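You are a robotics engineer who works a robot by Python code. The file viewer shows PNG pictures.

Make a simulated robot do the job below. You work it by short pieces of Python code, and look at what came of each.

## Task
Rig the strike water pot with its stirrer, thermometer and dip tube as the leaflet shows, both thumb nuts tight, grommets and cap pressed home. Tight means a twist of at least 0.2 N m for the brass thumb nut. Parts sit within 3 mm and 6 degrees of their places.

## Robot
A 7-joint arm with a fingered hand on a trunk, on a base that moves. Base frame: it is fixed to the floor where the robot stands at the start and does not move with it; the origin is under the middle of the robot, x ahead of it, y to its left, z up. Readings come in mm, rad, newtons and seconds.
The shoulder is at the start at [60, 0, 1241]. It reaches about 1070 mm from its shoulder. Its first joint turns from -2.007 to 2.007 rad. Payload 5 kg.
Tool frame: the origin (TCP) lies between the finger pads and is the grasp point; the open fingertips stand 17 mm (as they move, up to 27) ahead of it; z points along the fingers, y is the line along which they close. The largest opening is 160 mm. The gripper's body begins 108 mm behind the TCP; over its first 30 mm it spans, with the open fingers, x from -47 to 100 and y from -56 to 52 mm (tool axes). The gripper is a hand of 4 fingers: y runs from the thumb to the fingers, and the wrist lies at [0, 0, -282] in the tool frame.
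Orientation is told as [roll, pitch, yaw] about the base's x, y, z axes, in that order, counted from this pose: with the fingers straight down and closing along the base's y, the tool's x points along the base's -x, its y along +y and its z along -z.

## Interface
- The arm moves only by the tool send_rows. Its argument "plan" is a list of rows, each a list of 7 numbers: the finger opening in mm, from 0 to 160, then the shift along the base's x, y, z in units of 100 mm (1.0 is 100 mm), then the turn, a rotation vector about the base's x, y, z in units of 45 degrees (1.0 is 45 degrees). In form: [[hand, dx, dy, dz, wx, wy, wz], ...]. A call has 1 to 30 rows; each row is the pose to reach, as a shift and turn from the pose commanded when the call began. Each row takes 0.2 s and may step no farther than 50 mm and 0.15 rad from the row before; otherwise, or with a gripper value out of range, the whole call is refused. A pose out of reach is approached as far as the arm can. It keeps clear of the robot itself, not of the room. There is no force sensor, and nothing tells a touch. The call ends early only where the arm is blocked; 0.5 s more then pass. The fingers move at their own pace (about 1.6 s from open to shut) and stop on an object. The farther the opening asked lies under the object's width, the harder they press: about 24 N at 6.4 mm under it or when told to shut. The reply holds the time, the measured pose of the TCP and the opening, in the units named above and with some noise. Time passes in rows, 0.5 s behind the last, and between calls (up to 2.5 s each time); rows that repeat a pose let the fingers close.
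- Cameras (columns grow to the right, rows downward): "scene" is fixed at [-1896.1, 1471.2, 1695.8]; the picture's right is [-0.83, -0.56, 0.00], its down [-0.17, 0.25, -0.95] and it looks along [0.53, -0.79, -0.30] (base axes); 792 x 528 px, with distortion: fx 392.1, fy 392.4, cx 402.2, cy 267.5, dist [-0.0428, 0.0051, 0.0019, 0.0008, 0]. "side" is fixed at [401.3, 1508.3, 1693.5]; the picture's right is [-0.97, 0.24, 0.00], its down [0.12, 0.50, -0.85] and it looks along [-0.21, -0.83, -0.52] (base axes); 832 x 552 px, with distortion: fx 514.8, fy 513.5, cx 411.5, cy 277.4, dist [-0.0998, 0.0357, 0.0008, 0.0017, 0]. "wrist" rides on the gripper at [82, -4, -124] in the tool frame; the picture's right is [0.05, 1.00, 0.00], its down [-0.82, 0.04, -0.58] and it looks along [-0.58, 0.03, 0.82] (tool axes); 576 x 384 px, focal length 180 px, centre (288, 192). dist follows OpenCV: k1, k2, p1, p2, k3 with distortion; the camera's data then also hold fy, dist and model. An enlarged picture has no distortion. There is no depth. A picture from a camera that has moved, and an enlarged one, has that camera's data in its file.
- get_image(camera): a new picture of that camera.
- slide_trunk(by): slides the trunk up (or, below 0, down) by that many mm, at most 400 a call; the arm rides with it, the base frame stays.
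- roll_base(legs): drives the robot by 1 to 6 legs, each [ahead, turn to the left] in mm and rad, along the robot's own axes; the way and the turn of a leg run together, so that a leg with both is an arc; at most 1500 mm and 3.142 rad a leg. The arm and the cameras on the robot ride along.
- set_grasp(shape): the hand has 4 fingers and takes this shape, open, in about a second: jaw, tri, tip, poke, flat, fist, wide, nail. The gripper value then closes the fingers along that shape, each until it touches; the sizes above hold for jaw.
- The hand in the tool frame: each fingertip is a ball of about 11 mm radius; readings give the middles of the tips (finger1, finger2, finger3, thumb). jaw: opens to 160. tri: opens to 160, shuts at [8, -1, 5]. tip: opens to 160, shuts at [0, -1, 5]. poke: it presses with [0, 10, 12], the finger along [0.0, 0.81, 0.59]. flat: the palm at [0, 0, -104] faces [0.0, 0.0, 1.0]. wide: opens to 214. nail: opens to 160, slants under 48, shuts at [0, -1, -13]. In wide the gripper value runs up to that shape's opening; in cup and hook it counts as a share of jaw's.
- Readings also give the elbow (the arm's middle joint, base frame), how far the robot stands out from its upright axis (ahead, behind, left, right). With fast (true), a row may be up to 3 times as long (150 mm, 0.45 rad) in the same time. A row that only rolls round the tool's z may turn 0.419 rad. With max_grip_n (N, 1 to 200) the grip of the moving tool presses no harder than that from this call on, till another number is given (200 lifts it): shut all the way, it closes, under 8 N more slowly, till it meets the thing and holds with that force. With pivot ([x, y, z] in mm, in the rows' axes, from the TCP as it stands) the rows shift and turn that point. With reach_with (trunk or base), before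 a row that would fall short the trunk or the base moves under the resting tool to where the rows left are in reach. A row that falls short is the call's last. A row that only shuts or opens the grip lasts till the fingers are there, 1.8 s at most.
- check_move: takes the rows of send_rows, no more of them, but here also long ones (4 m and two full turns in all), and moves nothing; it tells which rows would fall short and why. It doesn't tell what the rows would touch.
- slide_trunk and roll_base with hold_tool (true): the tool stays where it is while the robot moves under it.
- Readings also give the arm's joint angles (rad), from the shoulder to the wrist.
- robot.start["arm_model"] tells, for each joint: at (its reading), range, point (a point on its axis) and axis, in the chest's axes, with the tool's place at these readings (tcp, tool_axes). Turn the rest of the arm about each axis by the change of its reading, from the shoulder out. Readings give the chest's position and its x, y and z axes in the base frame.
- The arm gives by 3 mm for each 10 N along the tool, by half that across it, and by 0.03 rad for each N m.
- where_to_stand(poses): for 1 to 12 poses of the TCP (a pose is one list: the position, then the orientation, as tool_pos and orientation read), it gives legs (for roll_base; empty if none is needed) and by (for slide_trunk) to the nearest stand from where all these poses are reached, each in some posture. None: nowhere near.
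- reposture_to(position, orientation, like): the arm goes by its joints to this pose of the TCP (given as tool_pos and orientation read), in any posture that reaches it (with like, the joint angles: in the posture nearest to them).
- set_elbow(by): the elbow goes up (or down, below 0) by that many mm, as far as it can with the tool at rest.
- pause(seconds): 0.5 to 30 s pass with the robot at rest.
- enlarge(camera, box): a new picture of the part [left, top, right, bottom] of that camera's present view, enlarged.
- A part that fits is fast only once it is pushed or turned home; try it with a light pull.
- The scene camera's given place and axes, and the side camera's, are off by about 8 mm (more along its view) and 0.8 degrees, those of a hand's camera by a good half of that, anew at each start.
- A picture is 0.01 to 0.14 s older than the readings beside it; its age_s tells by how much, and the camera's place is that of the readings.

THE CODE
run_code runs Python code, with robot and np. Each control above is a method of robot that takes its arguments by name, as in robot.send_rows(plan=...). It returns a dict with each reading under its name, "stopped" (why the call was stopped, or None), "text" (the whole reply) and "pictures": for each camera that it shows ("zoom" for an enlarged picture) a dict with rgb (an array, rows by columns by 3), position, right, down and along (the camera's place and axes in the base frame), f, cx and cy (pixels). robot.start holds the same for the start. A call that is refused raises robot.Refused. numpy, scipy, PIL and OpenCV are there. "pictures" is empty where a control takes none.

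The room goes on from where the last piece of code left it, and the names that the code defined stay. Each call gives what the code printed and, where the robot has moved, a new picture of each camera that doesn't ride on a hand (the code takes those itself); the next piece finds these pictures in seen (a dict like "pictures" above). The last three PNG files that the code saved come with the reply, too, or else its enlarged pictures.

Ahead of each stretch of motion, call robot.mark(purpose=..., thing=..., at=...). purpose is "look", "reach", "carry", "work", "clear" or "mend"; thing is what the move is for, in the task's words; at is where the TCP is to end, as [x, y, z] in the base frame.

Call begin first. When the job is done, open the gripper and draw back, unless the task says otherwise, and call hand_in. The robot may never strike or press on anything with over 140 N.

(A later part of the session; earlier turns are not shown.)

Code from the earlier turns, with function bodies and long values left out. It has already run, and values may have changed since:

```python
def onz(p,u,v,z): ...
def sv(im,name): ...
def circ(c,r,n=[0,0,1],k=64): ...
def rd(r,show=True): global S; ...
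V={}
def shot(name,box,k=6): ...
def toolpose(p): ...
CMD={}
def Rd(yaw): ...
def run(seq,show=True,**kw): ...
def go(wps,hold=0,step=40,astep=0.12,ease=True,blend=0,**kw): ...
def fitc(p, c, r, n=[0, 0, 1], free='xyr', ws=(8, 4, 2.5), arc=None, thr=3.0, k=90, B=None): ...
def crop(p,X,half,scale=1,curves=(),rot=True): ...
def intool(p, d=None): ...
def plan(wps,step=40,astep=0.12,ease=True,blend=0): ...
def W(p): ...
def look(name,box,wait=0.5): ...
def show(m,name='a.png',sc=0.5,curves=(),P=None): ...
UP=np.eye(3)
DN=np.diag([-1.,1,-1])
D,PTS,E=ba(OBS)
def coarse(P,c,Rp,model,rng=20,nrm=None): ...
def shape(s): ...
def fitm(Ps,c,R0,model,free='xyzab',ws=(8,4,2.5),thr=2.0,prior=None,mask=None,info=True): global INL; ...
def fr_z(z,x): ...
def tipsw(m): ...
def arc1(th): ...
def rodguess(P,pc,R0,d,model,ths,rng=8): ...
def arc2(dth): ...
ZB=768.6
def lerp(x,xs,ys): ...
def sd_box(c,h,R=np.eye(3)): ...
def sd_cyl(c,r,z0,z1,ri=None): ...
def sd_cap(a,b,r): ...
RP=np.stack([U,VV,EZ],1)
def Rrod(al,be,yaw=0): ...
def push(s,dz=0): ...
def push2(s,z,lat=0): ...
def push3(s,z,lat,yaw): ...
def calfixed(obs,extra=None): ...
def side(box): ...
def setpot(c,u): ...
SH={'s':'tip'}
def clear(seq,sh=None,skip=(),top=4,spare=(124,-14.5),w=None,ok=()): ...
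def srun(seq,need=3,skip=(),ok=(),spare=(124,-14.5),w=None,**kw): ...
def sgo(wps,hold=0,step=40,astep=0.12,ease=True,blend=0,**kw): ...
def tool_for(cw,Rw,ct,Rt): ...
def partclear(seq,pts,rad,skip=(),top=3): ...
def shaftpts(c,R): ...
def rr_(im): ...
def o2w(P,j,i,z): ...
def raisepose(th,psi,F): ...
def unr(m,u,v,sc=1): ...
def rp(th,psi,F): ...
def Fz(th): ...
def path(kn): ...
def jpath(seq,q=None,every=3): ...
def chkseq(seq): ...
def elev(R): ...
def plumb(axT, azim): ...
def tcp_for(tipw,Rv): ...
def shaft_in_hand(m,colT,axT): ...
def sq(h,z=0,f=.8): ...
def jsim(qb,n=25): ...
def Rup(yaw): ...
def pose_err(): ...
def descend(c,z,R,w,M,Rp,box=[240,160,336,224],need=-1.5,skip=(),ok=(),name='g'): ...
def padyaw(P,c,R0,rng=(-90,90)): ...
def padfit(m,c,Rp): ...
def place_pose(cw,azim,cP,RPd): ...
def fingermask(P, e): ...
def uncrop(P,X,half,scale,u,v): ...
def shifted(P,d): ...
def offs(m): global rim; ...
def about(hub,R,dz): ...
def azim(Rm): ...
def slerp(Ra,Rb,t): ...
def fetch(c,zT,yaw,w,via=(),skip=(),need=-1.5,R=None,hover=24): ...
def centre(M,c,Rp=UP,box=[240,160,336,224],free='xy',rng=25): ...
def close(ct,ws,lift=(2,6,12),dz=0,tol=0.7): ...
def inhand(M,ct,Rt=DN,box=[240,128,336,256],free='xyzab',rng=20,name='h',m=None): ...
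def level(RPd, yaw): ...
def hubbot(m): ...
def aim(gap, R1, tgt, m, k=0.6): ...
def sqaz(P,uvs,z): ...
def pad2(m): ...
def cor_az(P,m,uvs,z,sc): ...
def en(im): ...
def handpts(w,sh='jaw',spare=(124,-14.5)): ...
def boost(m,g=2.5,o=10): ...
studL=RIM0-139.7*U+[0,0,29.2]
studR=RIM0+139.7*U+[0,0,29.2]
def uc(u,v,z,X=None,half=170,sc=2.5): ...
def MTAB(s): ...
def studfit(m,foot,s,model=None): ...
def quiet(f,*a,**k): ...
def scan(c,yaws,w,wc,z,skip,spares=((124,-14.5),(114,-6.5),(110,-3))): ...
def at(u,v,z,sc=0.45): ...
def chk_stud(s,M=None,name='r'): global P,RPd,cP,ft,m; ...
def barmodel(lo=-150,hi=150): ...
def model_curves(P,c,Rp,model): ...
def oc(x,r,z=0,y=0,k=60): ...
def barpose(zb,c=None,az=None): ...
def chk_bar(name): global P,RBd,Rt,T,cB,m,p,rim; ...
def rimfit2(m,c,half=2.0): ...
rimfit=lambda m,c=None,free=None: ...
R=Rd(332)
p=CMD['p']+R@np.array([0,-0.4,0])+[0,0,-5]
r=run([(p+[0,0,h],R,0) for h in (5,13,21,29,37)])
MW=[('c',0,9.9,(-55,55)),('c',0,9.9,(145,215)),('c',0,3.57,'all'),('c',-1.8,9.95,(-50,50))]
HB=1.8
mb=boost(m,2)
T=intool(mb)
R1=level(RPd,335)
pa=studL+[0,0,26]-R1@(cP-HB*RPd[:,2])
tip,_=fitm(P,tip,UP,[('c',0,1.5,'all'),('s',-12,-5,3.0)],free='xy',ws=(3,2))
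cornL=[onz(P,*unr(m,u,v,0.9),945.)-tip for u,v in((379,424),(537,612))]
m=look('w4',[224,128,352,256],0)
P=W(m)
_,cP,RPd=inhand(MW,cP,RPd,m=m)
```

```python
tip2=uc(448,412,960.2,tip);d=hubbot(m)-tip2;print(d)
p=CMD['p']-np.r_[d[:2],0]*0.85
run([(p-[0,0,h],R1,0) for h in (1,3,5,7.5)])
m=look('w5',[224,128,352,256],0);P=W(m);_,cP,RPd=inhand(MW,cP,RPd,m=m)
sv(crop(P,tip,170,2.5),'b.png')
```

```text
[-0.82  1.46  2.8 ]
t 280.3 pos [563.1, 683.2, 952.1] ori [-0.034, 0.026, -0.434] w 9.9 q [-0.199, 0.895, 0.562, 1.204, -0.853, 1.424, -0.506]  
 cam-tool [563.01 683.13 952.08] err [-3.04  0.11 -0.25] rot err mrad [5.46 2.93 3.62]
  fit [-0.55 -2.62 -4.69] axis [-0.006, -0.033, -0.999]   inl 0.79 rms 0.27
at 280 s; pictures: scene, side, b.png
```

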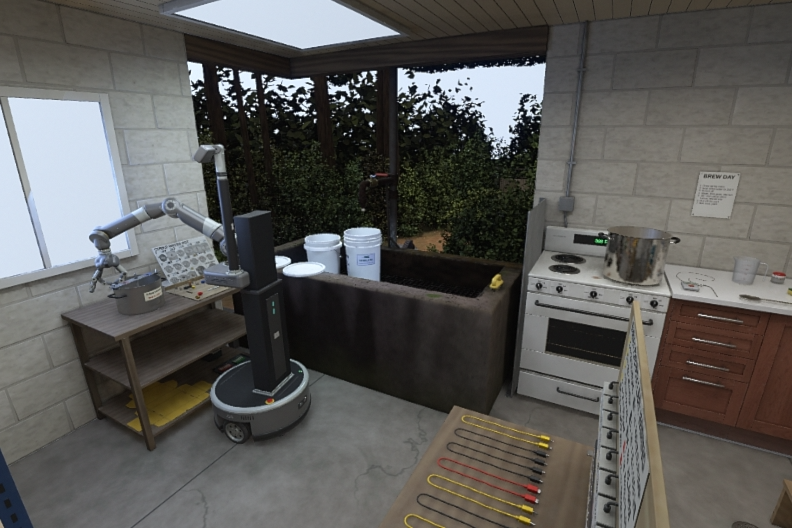

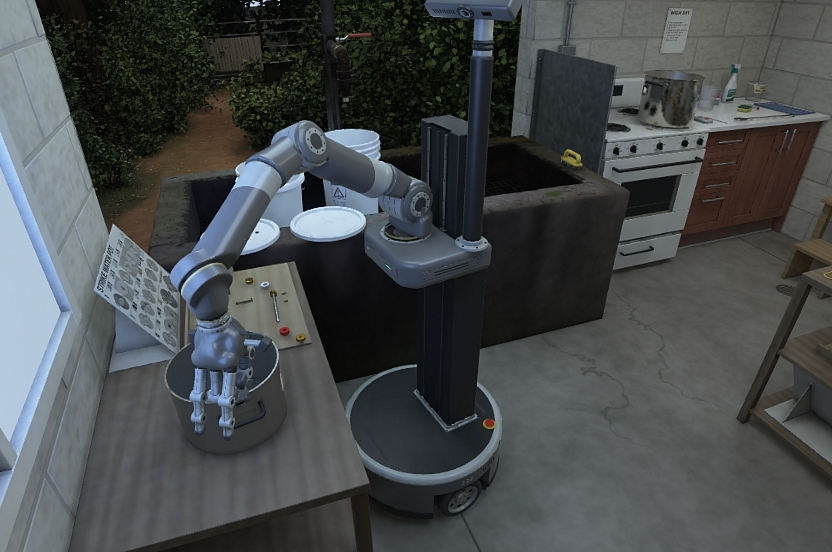

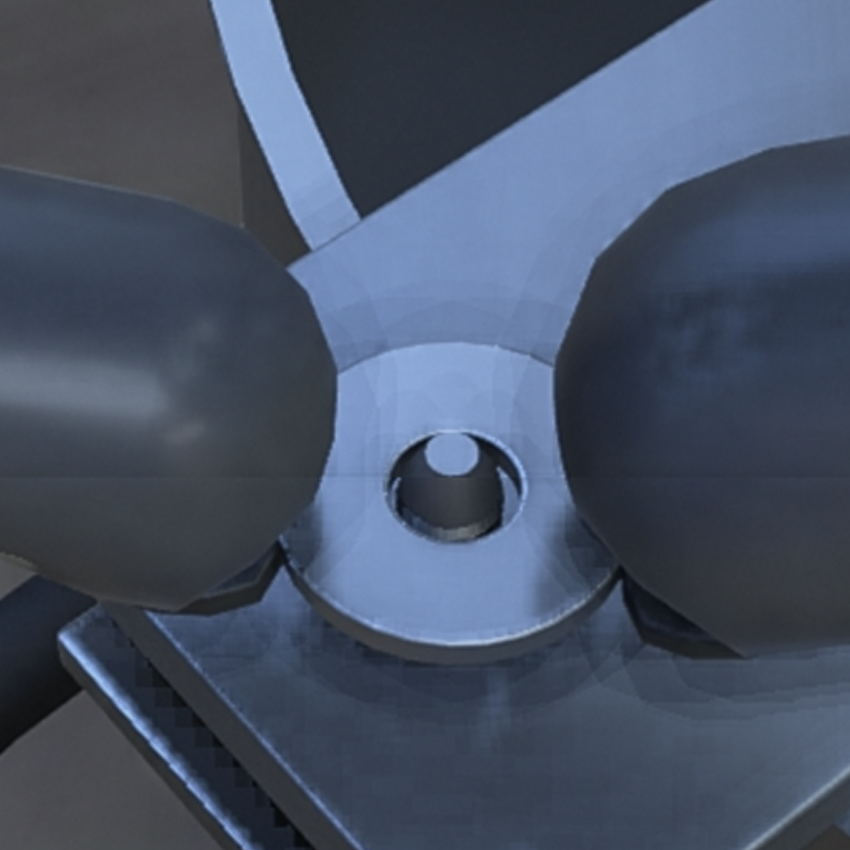

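```python
p=CMD['p']
run([(p-[0,0,h],R1,0) for h in (3.5,6.8)],show=False)
robot.mark(purpose='clear',thing='steel washer',at=[565,683,985])
p=CMD['p'];run([(p,R1,26)],show=False)
m=look('w6',[224,128,352,256],0);show(m,'b.png',0.8)
robot.mark(purpose='reach',thing='steel washer',at=[709,-117,768])
c=PTS['washR'];R=Rd(200)
seq=plan([(p+[0,0,30],None,26),([570,620,1018],Rd(322),26),([625,300,1012],Rd(262),26),([c[0]-12,c[1]+40,900],R,26),([c[0],c[1],845],R,26),([c[0],c[1],797],R,26)],step=[18,45,48,48,35,22],astep=0.145,blend=25)
print(len(seq));srun(seq,need=1.0,skip=('bar',))
m=look('w7',[160,96,416,288],0);P=W(m);p,Rt=toolpose(m)
x,f,e=fitc(P,coarse(P,c,UP,[('c',0,9.9,'all'),('c',0,3.57,'all')],30),9.9,free='xy',ws=(3,2));cw=x[:3];print('washer',cw,(cw-p)@Rt,f)
show(m,'a.png',0.8,curves=[circ(cw,9.9)],P=P);print(S['fingertips'])
```

```text
25
  clear: th-studL 9.4@0, f2-studL 12.6@0, f2-dial 17.8@24, f2-rubSL 19.3@0
t 288.0 pos [706.9, -120.4, 797.9] ori [-0.003, -0.002, -2.793] w 25.4 q [0.763, 1.08, -0.003, 1.148, -0.286, 1.072, 0.447]  
 cam-tool [ 706.91 -119.18  795.79] err [-2.34 -1.89 -1.21] rot err mrad [-1.38  1.97 -2.21]
washer [ 710.02 -115.15  770.48] [ 4.35 -2.75 25.3 ] 0.4444444444444444
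[[30.2, 123.6, -12.4], [0.5, 23.8, -12.2], [-29.5, 124.8, -14.7], [-0.2, -25.5, -13.2]]
at 288 s; pictures: scene, side, b.png, a.png
```

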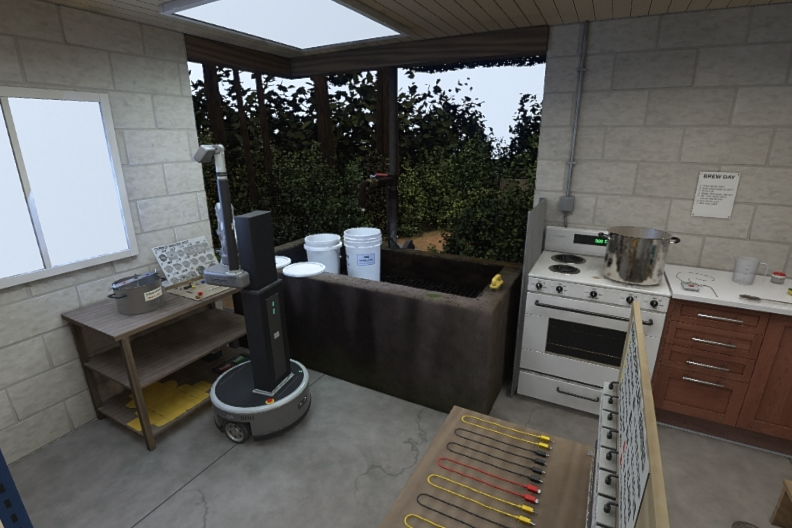

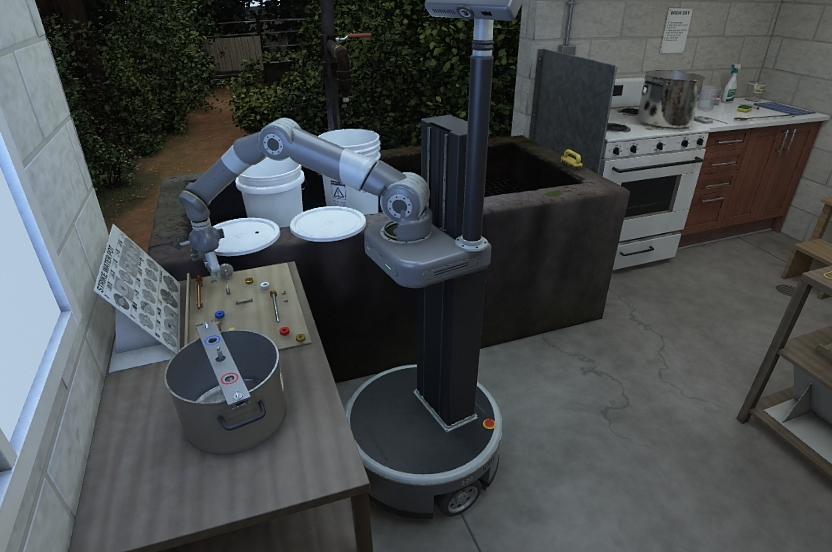

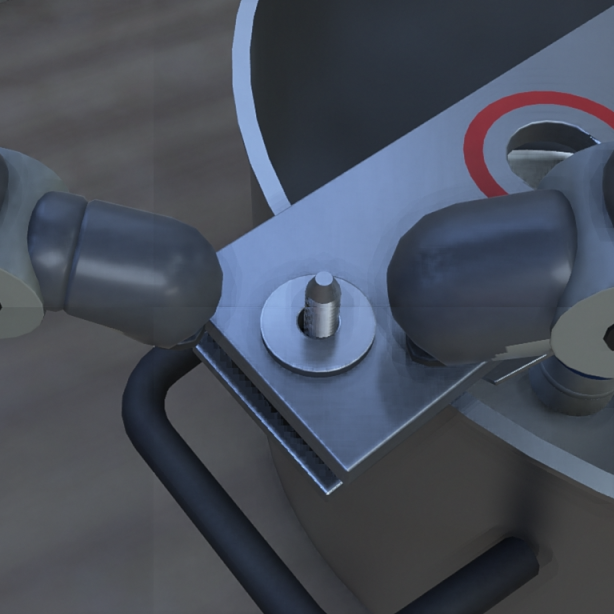

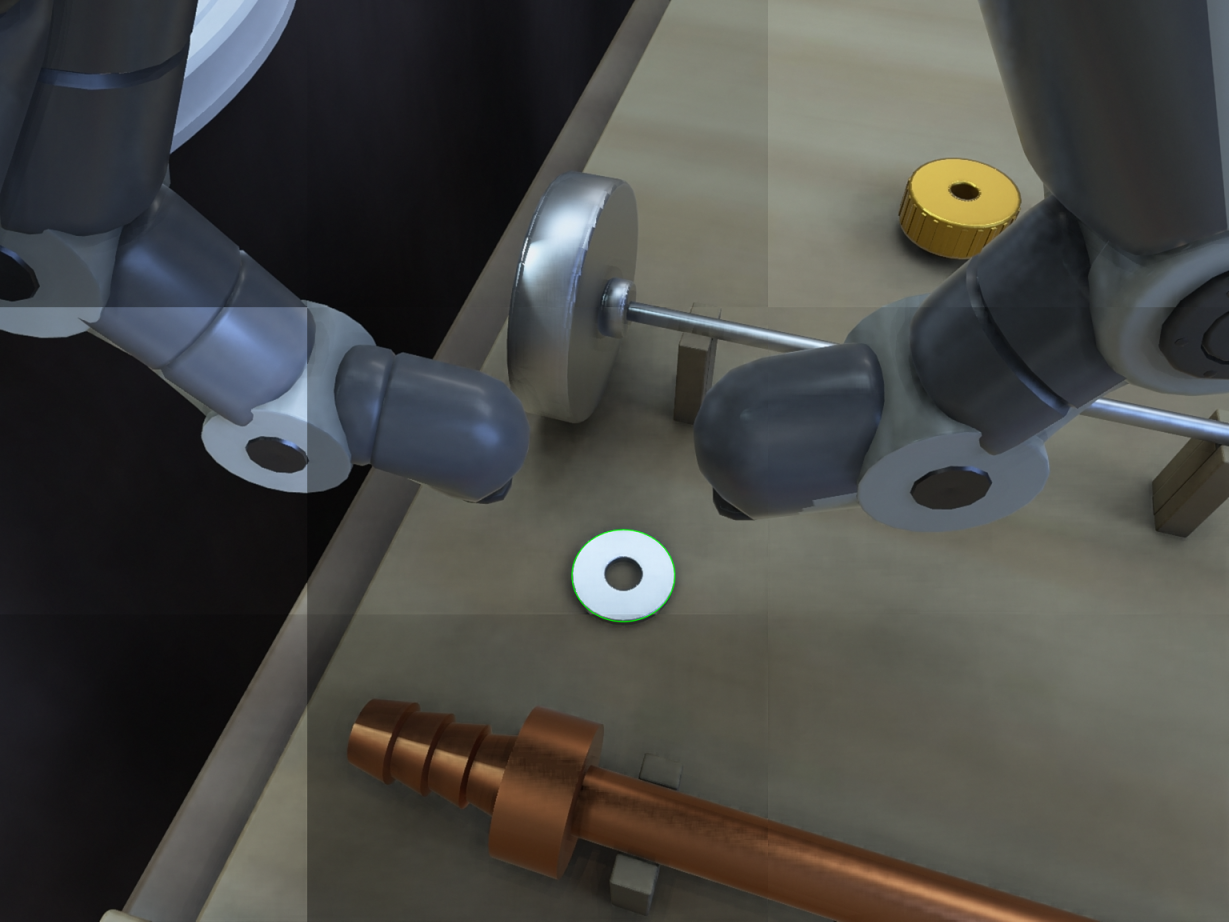

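```python
shot('w7wide',[0,0,576,384])
e=toolpose(m)[0]-CMD['p']
p1=cw*[1,1,0]+R@np.array([-0.2,0.6,0])-0.5*np.r_[e[:2],0];p1[2]=ZB+2.5
sgo([(p1+[0,0,10],R,26),(p1,R,26)],step=[10,6],need=3,skip=('board','table'))
m,ct=centre([('c',0,9.9,'all'),('c',0,3.57,'all')],cw,box=[240,160,336,224],free='xy')
show(m,'a.png',1);show(V['w7wide'],'b.png',0.4)
```

```text
clear: f2-dial 16.6@1, f2-dip 17.6@4, th-therm 21.4@4, f3-dial 26.4@4
t 289.4 pos [711.3, -115.5, 771.4] ori [-0.003, -0.002, -2.793] w 25.4 q [0.754, 1.126, -0.003, 1.129, -0.276, 1.038, 0.464]  
 cam-tool [ 709.82 -114.22  770.33] err [-1.39  0.61 -0.77] rot err mrad [-0.75  2.75 -2.04]
  fit [-0.2   0.38 -0.15] axis [-0.003, -0.0, -1.0]   inl 0.53 rms 0.44
  tips [[30.2, 123.6, -12.4], [0.5, 23.8, -12.2], [-29.5, 124.8, -14.7], [-0.2, -25.5, -13.2]]
at 289 s; pictures: scene, side, a.png, b.png
```

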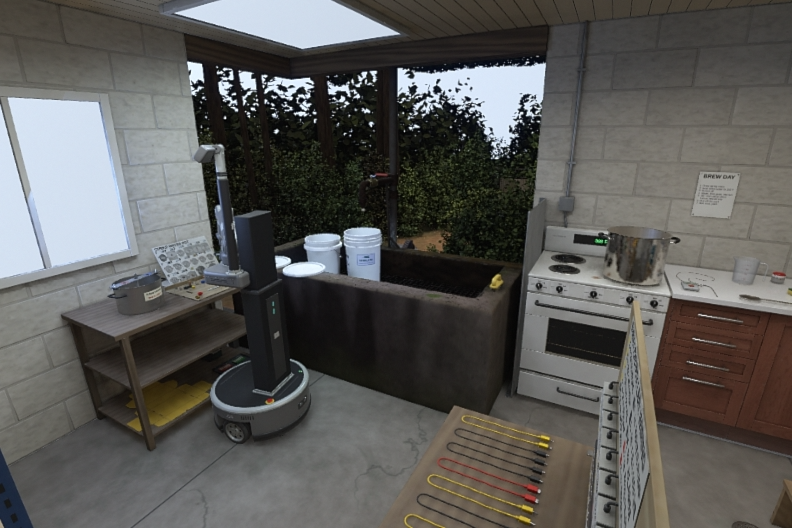

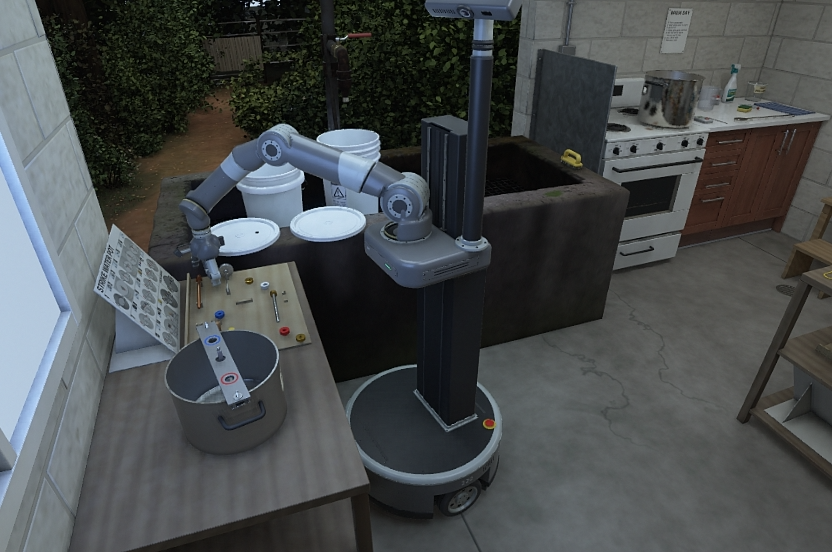

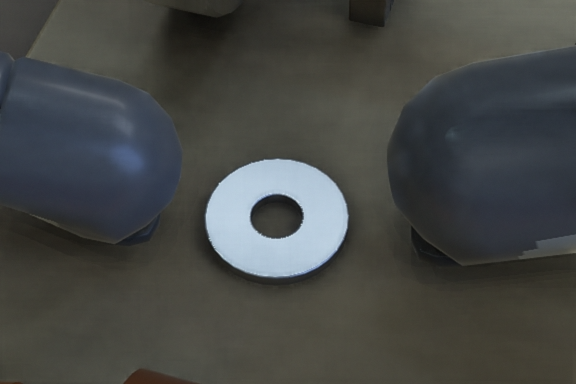

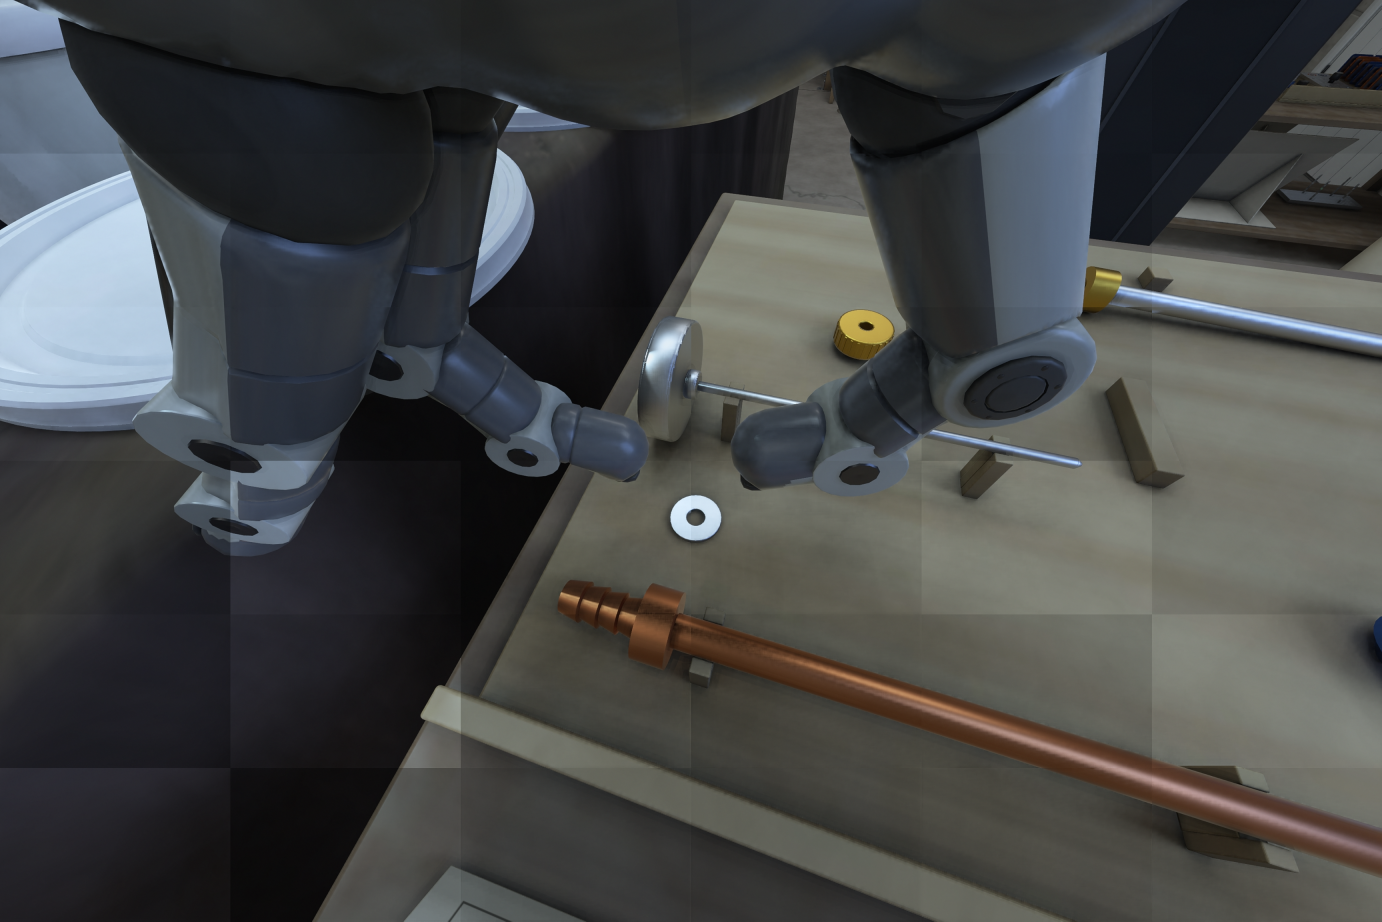

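```python
p=CMD['p']+R@np.array([0,0.8,0])+[0,0,-5]
r=run([(p,R,26)],show=False);print(r['tool_pos'],r['fingertips'])
r=run([(p,R,0)],show=False,max_grip_n=5);print(r['clock'],r['tool_pos'],r['fingertips'],r['width'])
robot.mark(purpose='carry',thing='steel washer',at=[648,414,947])
r=run([(p+[0,0,h],R,0) for h in (5,13,21,29,37)]);print(r['fingertips'],r['width'])
m=look('h',[192,128,384,256],0)
_,cP,RPd=inhand(MW,np.array([-0.5,-2.3,-4.]),m=m);T=intool(m)
sv(crop(T,cP,130,3,curves=model_curves(T,cP,RPd,MW)),'b.png')
```

```text
[709.7, -116.1, 766.7] [[30.2, 123.6, -12.4], [0.5, 23.8, -12.2], [-29.5, 124.8, -14.7], [0.2, -26.0, -14.4]]
291.6 [709.7, -116.0, 766.6] [[29.1, 111.3, -4.2], [0.7, 15.5, -11.5], [-29.7, 112.2, -4.7], [0.4, -20.3, -13.7]] 11.0
t 293.0 pos [711.9, -117.3, 802.7] ori [-0.001, -0.002, -2.793] w 10.8 q [0.766, 1.075, 0.016, 1.141, -0.312, 1.084, 0.461]  
 cam-tool [ 710.86 -116.35  802.75] err [-0.62 -0.77 -0.35] rot err mrad [-0.5   1.84 -1.18]
[[30.3, 101.4, 1.8], [0.1, 15.2, -11.3], [-30.3, 101.3, 0.6], [0.4, -20.3, -13.7]] 10.8
  fit [ 0.05 -2.32 -6.06] axis [-0.032, -0.016, -0.999]   inl 0.55 rms 0.32
at 293 s; pictures: scene, side, b.png
```

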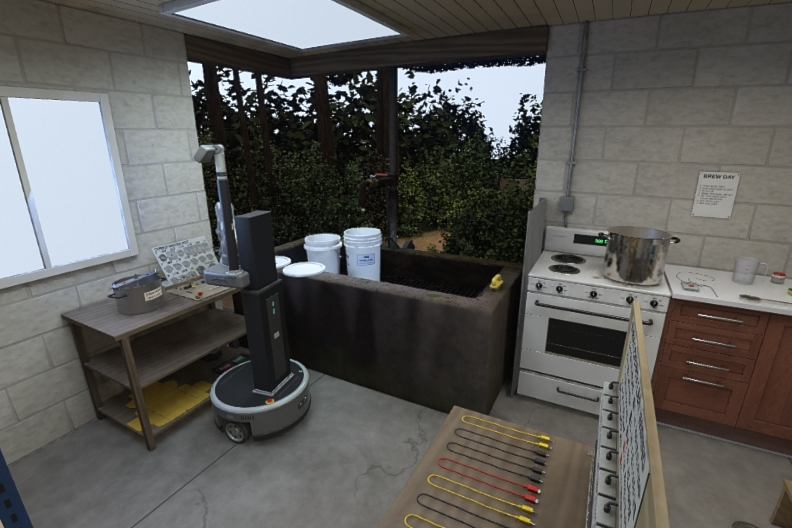

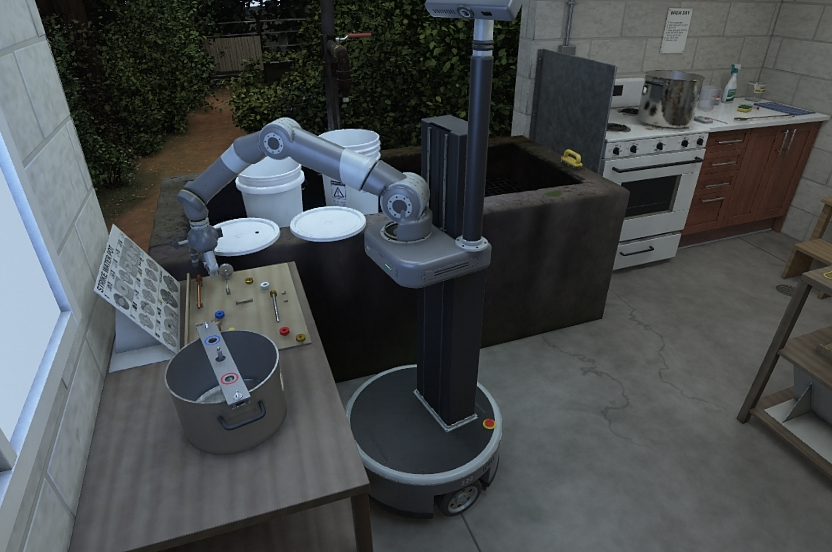

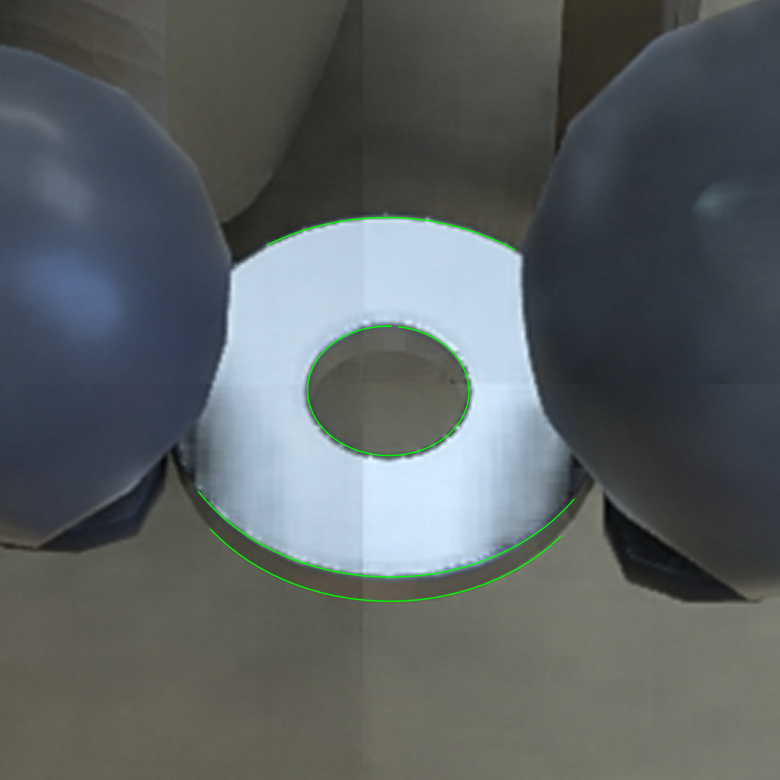

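```python
def alongray(T,c,z): o=T['position'];return o+(c-o)*(z-o[2])/(c[2]-o[2])
cP=alongray(T,cP,-4.8);print(cP);RPd=DN.copy()
R1=Rd(200);pa=studR+[1,0.7,26]-R1@(cP-HB*RPd[:,2])
sgo([([700,-80,880],None,None),([660,280,1005],None,None),(pa+[0,-15,18],R1,None),(pa,R1,None)],step=[40,48,38,15],blend=40,need=8,spare=(101,1))
m=look('w8',[192,96,384,256],0);P=W(m)
MT=[('c',0,1.5,'all'),('s',-12,-5,3.0),('c',-4,3.0,(-70,70))]
tip=coarse(P,studR+[1,0.7,0],UP,MT,18);tip,_=fitm(P,tip,UP,MT,free='xy',ws=(3,2))
print('washer bottom - tip',hubbot(m)-tip)
sv(crop(P,tip,170,2.5,curves=model_curves(P,tip,UP,MT)),'b.png')
```

```text
[-0.83 -2.27 -4.8 ]
  clear: f2-studR 25.5@16, th-studR 25.5@16, f2-dial 26.9@0, th-dial 26.9@0
t 296.8 pos [650.9, 412.0, 983.5] ori [-0.001, -0.002, -2.793] w 10.8 q [-0.014, 0.572, 0.089, 1.569, -0.38, 1.18, 1.299]  
 cam-tool [650.35 413.56 983.12] err [-0.04  0.8  -0.08] rot err mrad [-1.44  0.97 -1.57]
  fit [650.67 415.24 960.2 ] axis [0.0, 0.0, 1.0]   inl 0.36 rms 0.43
washer bottom - tip [-1.87  0.18 25.92]
at 297 s; pictures: scene, side, b.png
```

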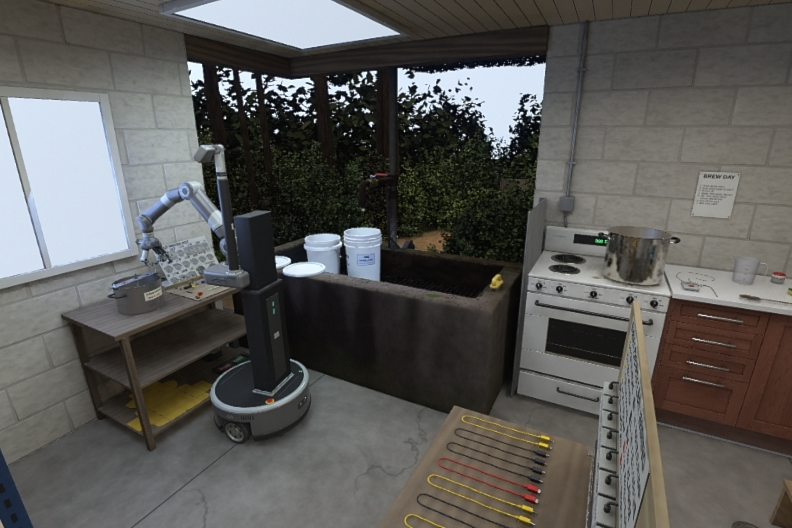

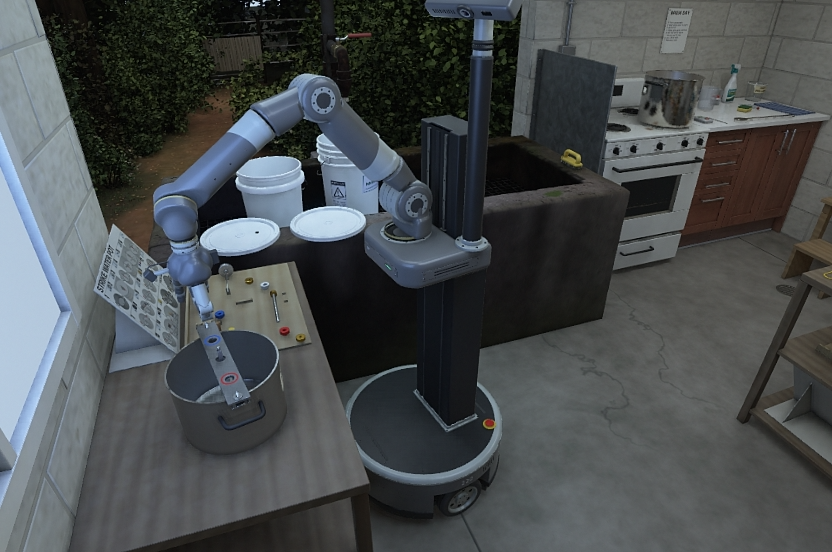

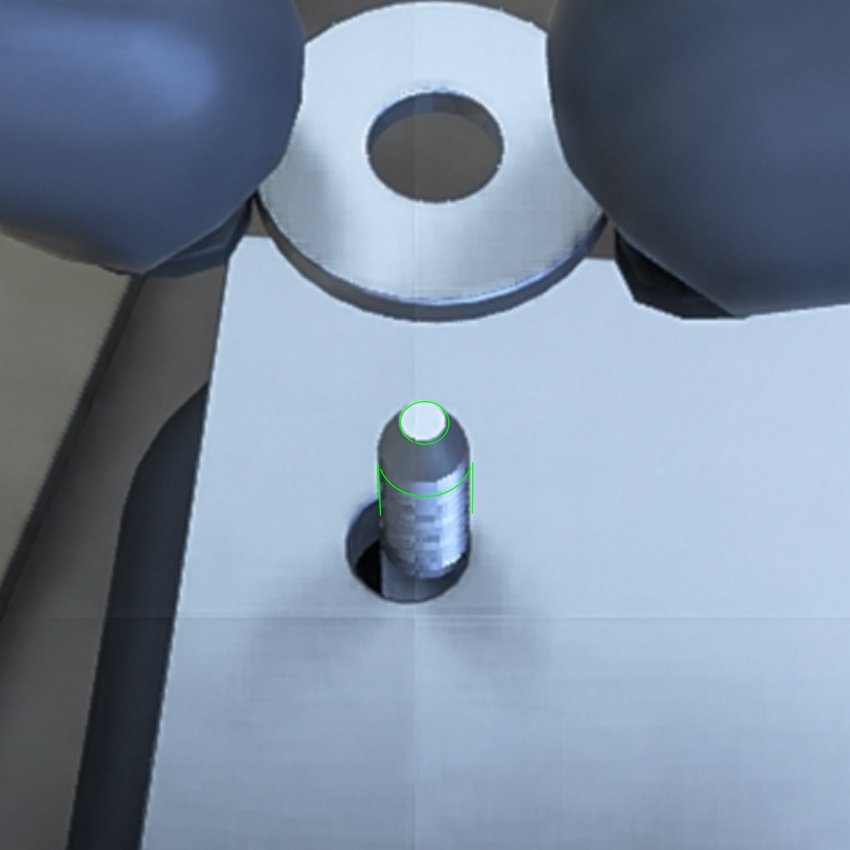

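```python
go([(aim(1.8,R1,tip,m,0.5),R1,None)],step=12)
m=look('w9',[224,128,352,256],0);P=W(m)
print(hubbot(m)-tip)
sv(crop(P,tip,170,2.5,curves=[tip,hubbot(m)]),'b.png')
```

```text
t 298.1 pos [652.9, 413.8, 958.7] ori [-0.001, -0.002, -2.793] w 10.8 q [-0.016, 0.607, 0.086, 1.583, -0.363, 1.119, 1.319]  
 cam-tool [651.32 414.5  958.12] err [-0.92  1.51 -0.88] rot err mrad [-0.72  2.65 -2.25]
[-0.89  1.12  0.93]
at 298 s; pictures: scene, side, b.png
```

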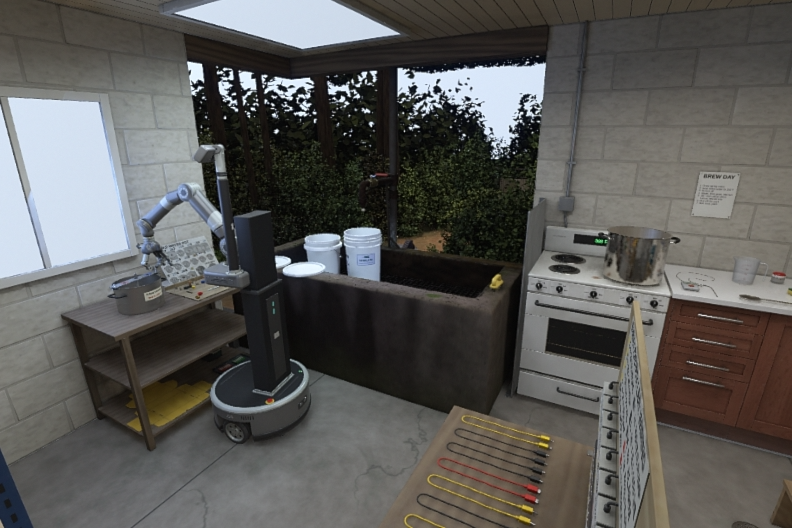

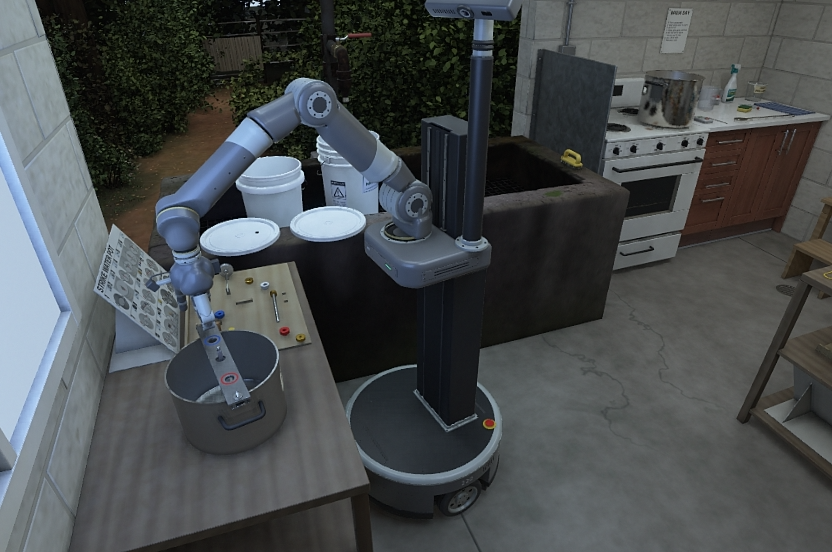

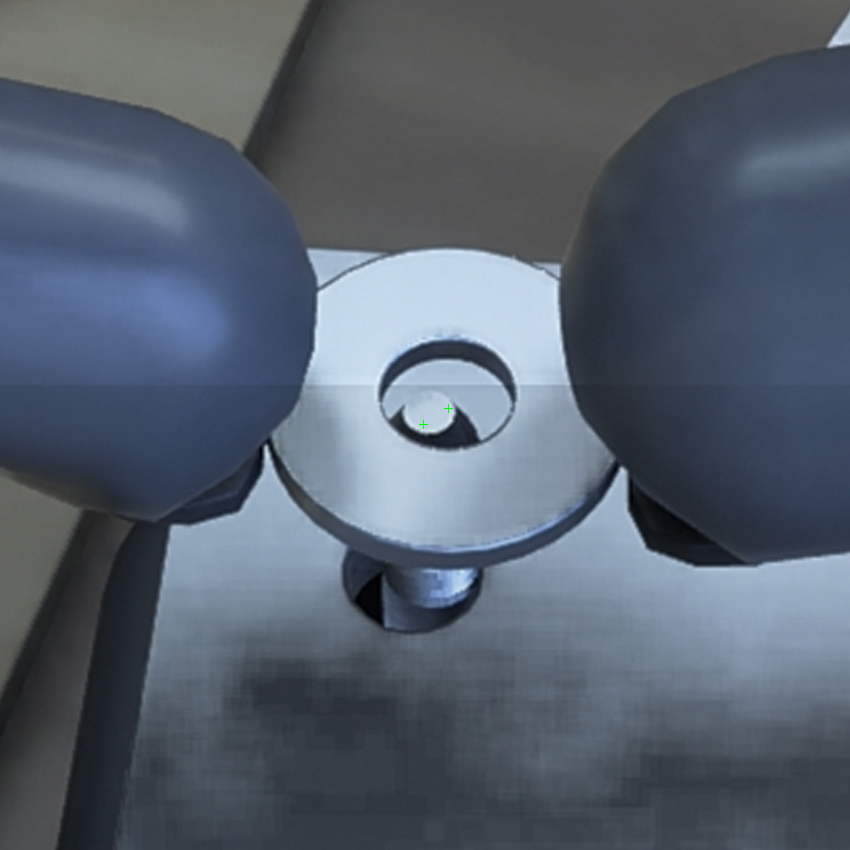

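```python
tip2=uc(429,412,960.2,tip);d=hubbot(m)-tip2;print(d)
p=CMD['p']-np.r_[d[:2],0]*0.8
run([(p-[0,0,h],R1,0) for h in (0.7,2.5,4.5,7)],show=False)
m=look('w10',[224,128,352,256],0);T=intool(m);c2,_=fitm(T,cP,RPd,MW,free='xyab',ws=(5,3,2));sv(crop(T,cP,130,3),'a.png')
if np.linalg.norm(c2-cP)<1.2:
    run([(p-[0,0,h],R1,0) for h in (10,12.8)],show=False)
    robot.mark(purpose='clear',thing='steel washer',at=[650,380,1005])
    p=CMD['p'];run([(p,R1,26)],show=False)
    m=look('w11',[224,128,352,256],0);show(m,'b.png',0.8)
SH['s']='tip'
for k in('nutF','nutN'):
    print(k);scan(PTS[k],range(200,480,15),38,24,ZB+16.5,('board','table',k),spares=((124,-14.5),(110,-3),(95,4)))
SH['s']='nail'
```

```text
[-0.02  1.13  0.93]
  fit [-0.5  -2.36 -4.8 ] axis [-0.02, -0.026, -0.999]   inl 0.60 rms 0.37
nutF
200 clear: f1-dial 1.4@0, th-gwh 11.4@0 | clear: f1-dial -10.6@2, f1-therm 11.7@0
215 clear: f1-dial -12.4@0, th-gwh 7.3@0 | clear: f1-therm -12.0@0, f1-dial -9.0@0
230 clear: f1-dial -3.6@0, f3-dial 2.5@0 | clear: f3-dial -3.0@2, f1-therm 1.8@0
245 clear: f3-dial -12.5@0, th-gwh 12.8@0 | clear: f3-dial -15.1@0, f3-therm -3.4@2
260 clear: f3-dial -1.5@0, f2-therm 13.3@0 | clear: f3-therm -3.4@0, f3-dial 4.6@0
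275 clear: f2-therm 11.6@0, f1-dip 26.0@0 | clear: f3-therm 7.4@0, f1-therm 8.2@0
290 clear: f2-therm 13.0@0, f1-thcA 16.6@0 | clear: f1-thcA -11.5@0, f1-therm -2.1@0
305 clear: f1-therm 10.6@0, f2-therm 17.4@0 | clear: f1-therm -10.7@2, f1-thcA 4.7@0
320 clear: f3-thcA 16.1@0, f1-therm 18.2@0 | clear: f3-thcA -2.9@0, f3-therm 2.9@0
335 clear: f3-therm 9.9@0, f1-sup-1 10.6@0 | clear: f3-therm -10.6@0, f3-thcA -2.8@0
350 clear: f1-sup-1 10.2@0, f3-sup-1 17.2@0 | clear: f3-therm 4.0@1, f1-sup-1 15.6@0
365 clear: f3-sup-1 10.3@0, f1-wellc 18.5@0 | clear: f1-gwh 13.2@0, f1-wellc 17.4@0
380 clear: f1-wellc -1.4@0, f1-well 5.2@0 | clear: f1-gwh 4.2@0, f1-wellc 6.1@0
395 clear: f2-gwh 4.5@0, f1-wellc 5.5@0 | clear: f2-gwh 8.0@0, f1-gwh 8.5@0
410 clear: f3-wellc -1.4@0, f3-well 4.2@0 | clear: f3-gwh 6.4@0, f3-wellc 7.3@0
425 clear: f3-wellc 10.8@0, f2-gwh 11.4@0 | clear: f3-gwh 5.2@0, f3-wellc 12.7@0
440 clear: th-therm 16.1@0, f2-gwh 20.8@0 | clear: f3-gwh 16.4@0, th-therm 18.8@0
455 clear: th-therm 14.7@0, f2-therm 87.0@2 | clear: th-therm 17.5@0, f2-therm 80.0@2
470 clear: th-therm 15.9@0, f2-therm 86.1@2 | clear: th-therm 18.6@0, f2-therm 79.4@2
nutN
200 clear: f2-gred 6.6@0, f1-well 9.3@0 | clear: f2-gred 8.8@0, f1-well 11.0@0
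215 clear: f2-gred -0.4@0, f3-well 14.3@0 | clear: f2-gred 3.0@0, f1-gred 13.1@0
230 clear: f2-gred -2.4@0, f3-well 11.2@0 | clear: f2-gred 1.5@0, f3-well 8.4@0
245 clear: f2-gred 1.4@0, f1-sup1 10.7@0 | clear: f2-gred 4.5@0, f3-gred 12.4@0
260 clear: f2-gred 9.5@0, f3-sup1 13.9@0 | clear: f2-gred 11.4@0, f3-gred 17.0@0
275 clear: f3-sup1 12.7@0, f2-gred 19.1@0 | clear: f3-sup1 12.4@0, f2-gred 19.9@0
290 clear: f2-gred 27.8@0, th-gred 53.2@0 | clear: f2-gred 27.8@0, f3-sup1 28.8@0
305 clear: | clear:
320 clear: | clear:
335 clear: | clear:
350 clear: th-gred 24.0@0, f2-gred 54.4@0 | clear: th-gred 24.2@0, f2-gred 49.1@0
365 clear: th-gred 15.2@0, f2-gred 58.7@0 | clear: th-gred 16.9@0, f2-gred 52.7@0
380 clear: th-gred 6.8@0, f2-gred 61.8@0 | clear: th-gred 10.1@0, f2-gred 55.2@0
395 clear: th-gred 0.7@0, f2-gred 63.6@0 | clear: th-gred 5.5@0, f2-gred 56.7@0
410 clear: th-gred -1.0@0, f2-gred 64.1@0 | clear: th-gred 4.3@0, f2-gred 57.1@0
425 clear: th-gred 2.3@0, f2-gred 63.2@0 | clear: th-gred 6.7@0, f2-gred 56.3@0
440 clear: th-gred 9.4@0, f2-gred 60.9@0 | clear: th-gred 12.2@0, f2-gred 54.5@0
455 clear: th-gred 18.1@0, f2-gred 57.4@0 | clear: th-gred 19.2@0, f2-gred 51.6@0
470 clear: th-gred 26.9@0, f2-gred 52.7@0 | clear: th-gred 26.6@0, f2-gred 47.8@0
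at 301 s; pictures: scene, side, a.png, b.png
```

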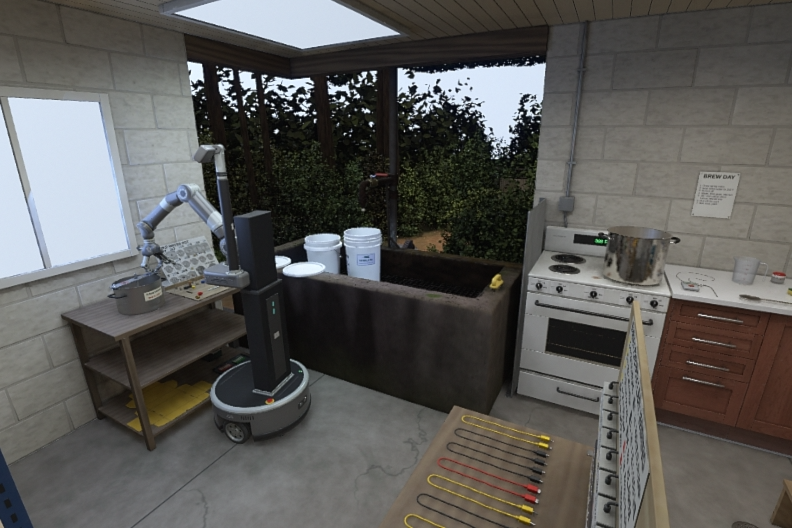

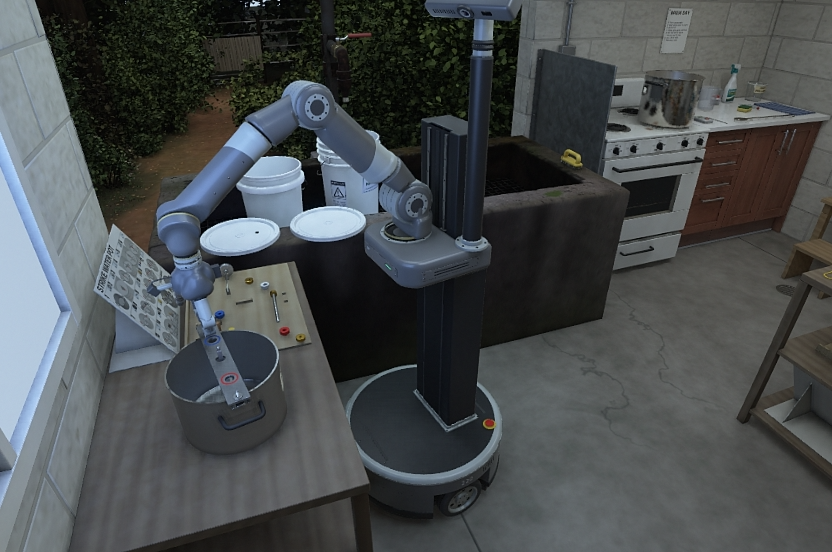

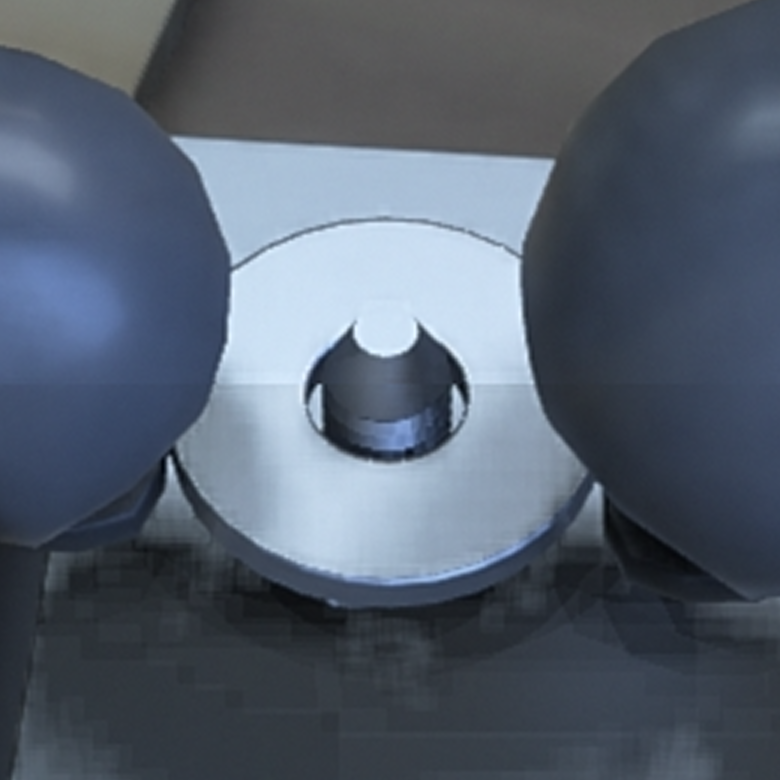

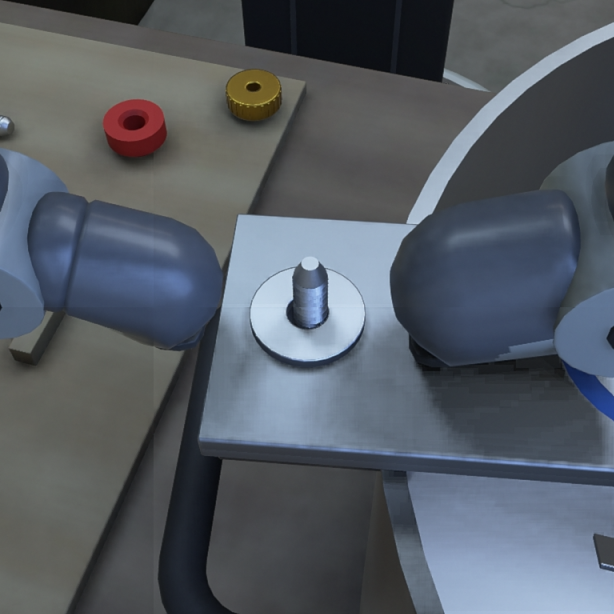

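```python
P7=W(V['w7']);cF=coarse(P7,PTS['nutF'],UP,[('c',0,13.3,'all'),('c',0,3.8,'all')],25);x,f,e=fitc(P7,cF,13.3,free='xy',ws=(3,2));print(x,f);cF=x[:3]
p=CMD['p']
go([(p+[0,0,28],None,None),(p+[-5,-45,66],Rd(212),None)],step=[18,40],blend=12,show=False)
robot.mark(purpose='reach',thing='brass thumb nut',at=[585,-77,785])
shape('tip');SH['s']='tip'
R=Rd(361);c=cF
seq=plan([([620,200,990],Rd(275),38),([c[0]+3,c[1]+25,890],Rd(352),38),([c[0],c[1],850],R,38),([c[0],c[1],812],R,38)],step=[42,42,35,22],astep=0.145,blend=25)
srun(seq,need=6)
m=look('n7',[192,96,384,256],0);P=W(m);p,Rt=toolpose(m)
MN=[('c',0,13.3,'all'),('c',0,3.8,'all')]
cw=coarse(P,c,UP,MN,25);cw,_=fitm(P,cw,UP,MN,free='xy',ws=(3,2));print('nut',cw,(cw-p)@Rt)
sv(crop(P,cw,130,3.2,curves=model_curves(P,cw,UP,MN)),'b.png');show(m,'a.png',0.7)
```

```text
[586.63 -75.14 782.31  13.3 ] 0.43333333333333335
t 303.8 pos [647.5, 365.4, 1012.2] ori [0.001, 0.001, -2.583] w 158.8 q [0.08, 0.497, 0.112, 1.616, -0.396, 1.21, 1.007]  
[[30.3, 124.6, -14.8], [-0.2, 89.2, 6.7], [-30.1, 122.9, -13.5], [0.2, -88.3, 6.9]]
  clear: f2-nutF 18.3@21, th-nutF 18.3@21, f2-board 26.4@21, th-board 27.4@21
t 308.6 pos [586.0, -76.1, 811.8] ori [-0.001, 0.001, 0.016] w 36.8 q [1.119, 0.833, 0.424, 1.723, -0.705, 0.806, -1.95]  
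 cam-tool [585.79 -75.74 811.24] err [-0.84 -0.6  -0.76] rot err mrad [ 0.36 -0.48 -2.58]
  fit [584.95 -76.44 782.31] axis [0.0, 0.0, 1.0]   inl 0.32 rms 0.46
nut [584.95 -76.44 782.31] [ 0.86 -0.69 28.93]
at 309 s; pictures: scene, side, b.png, a.png
```

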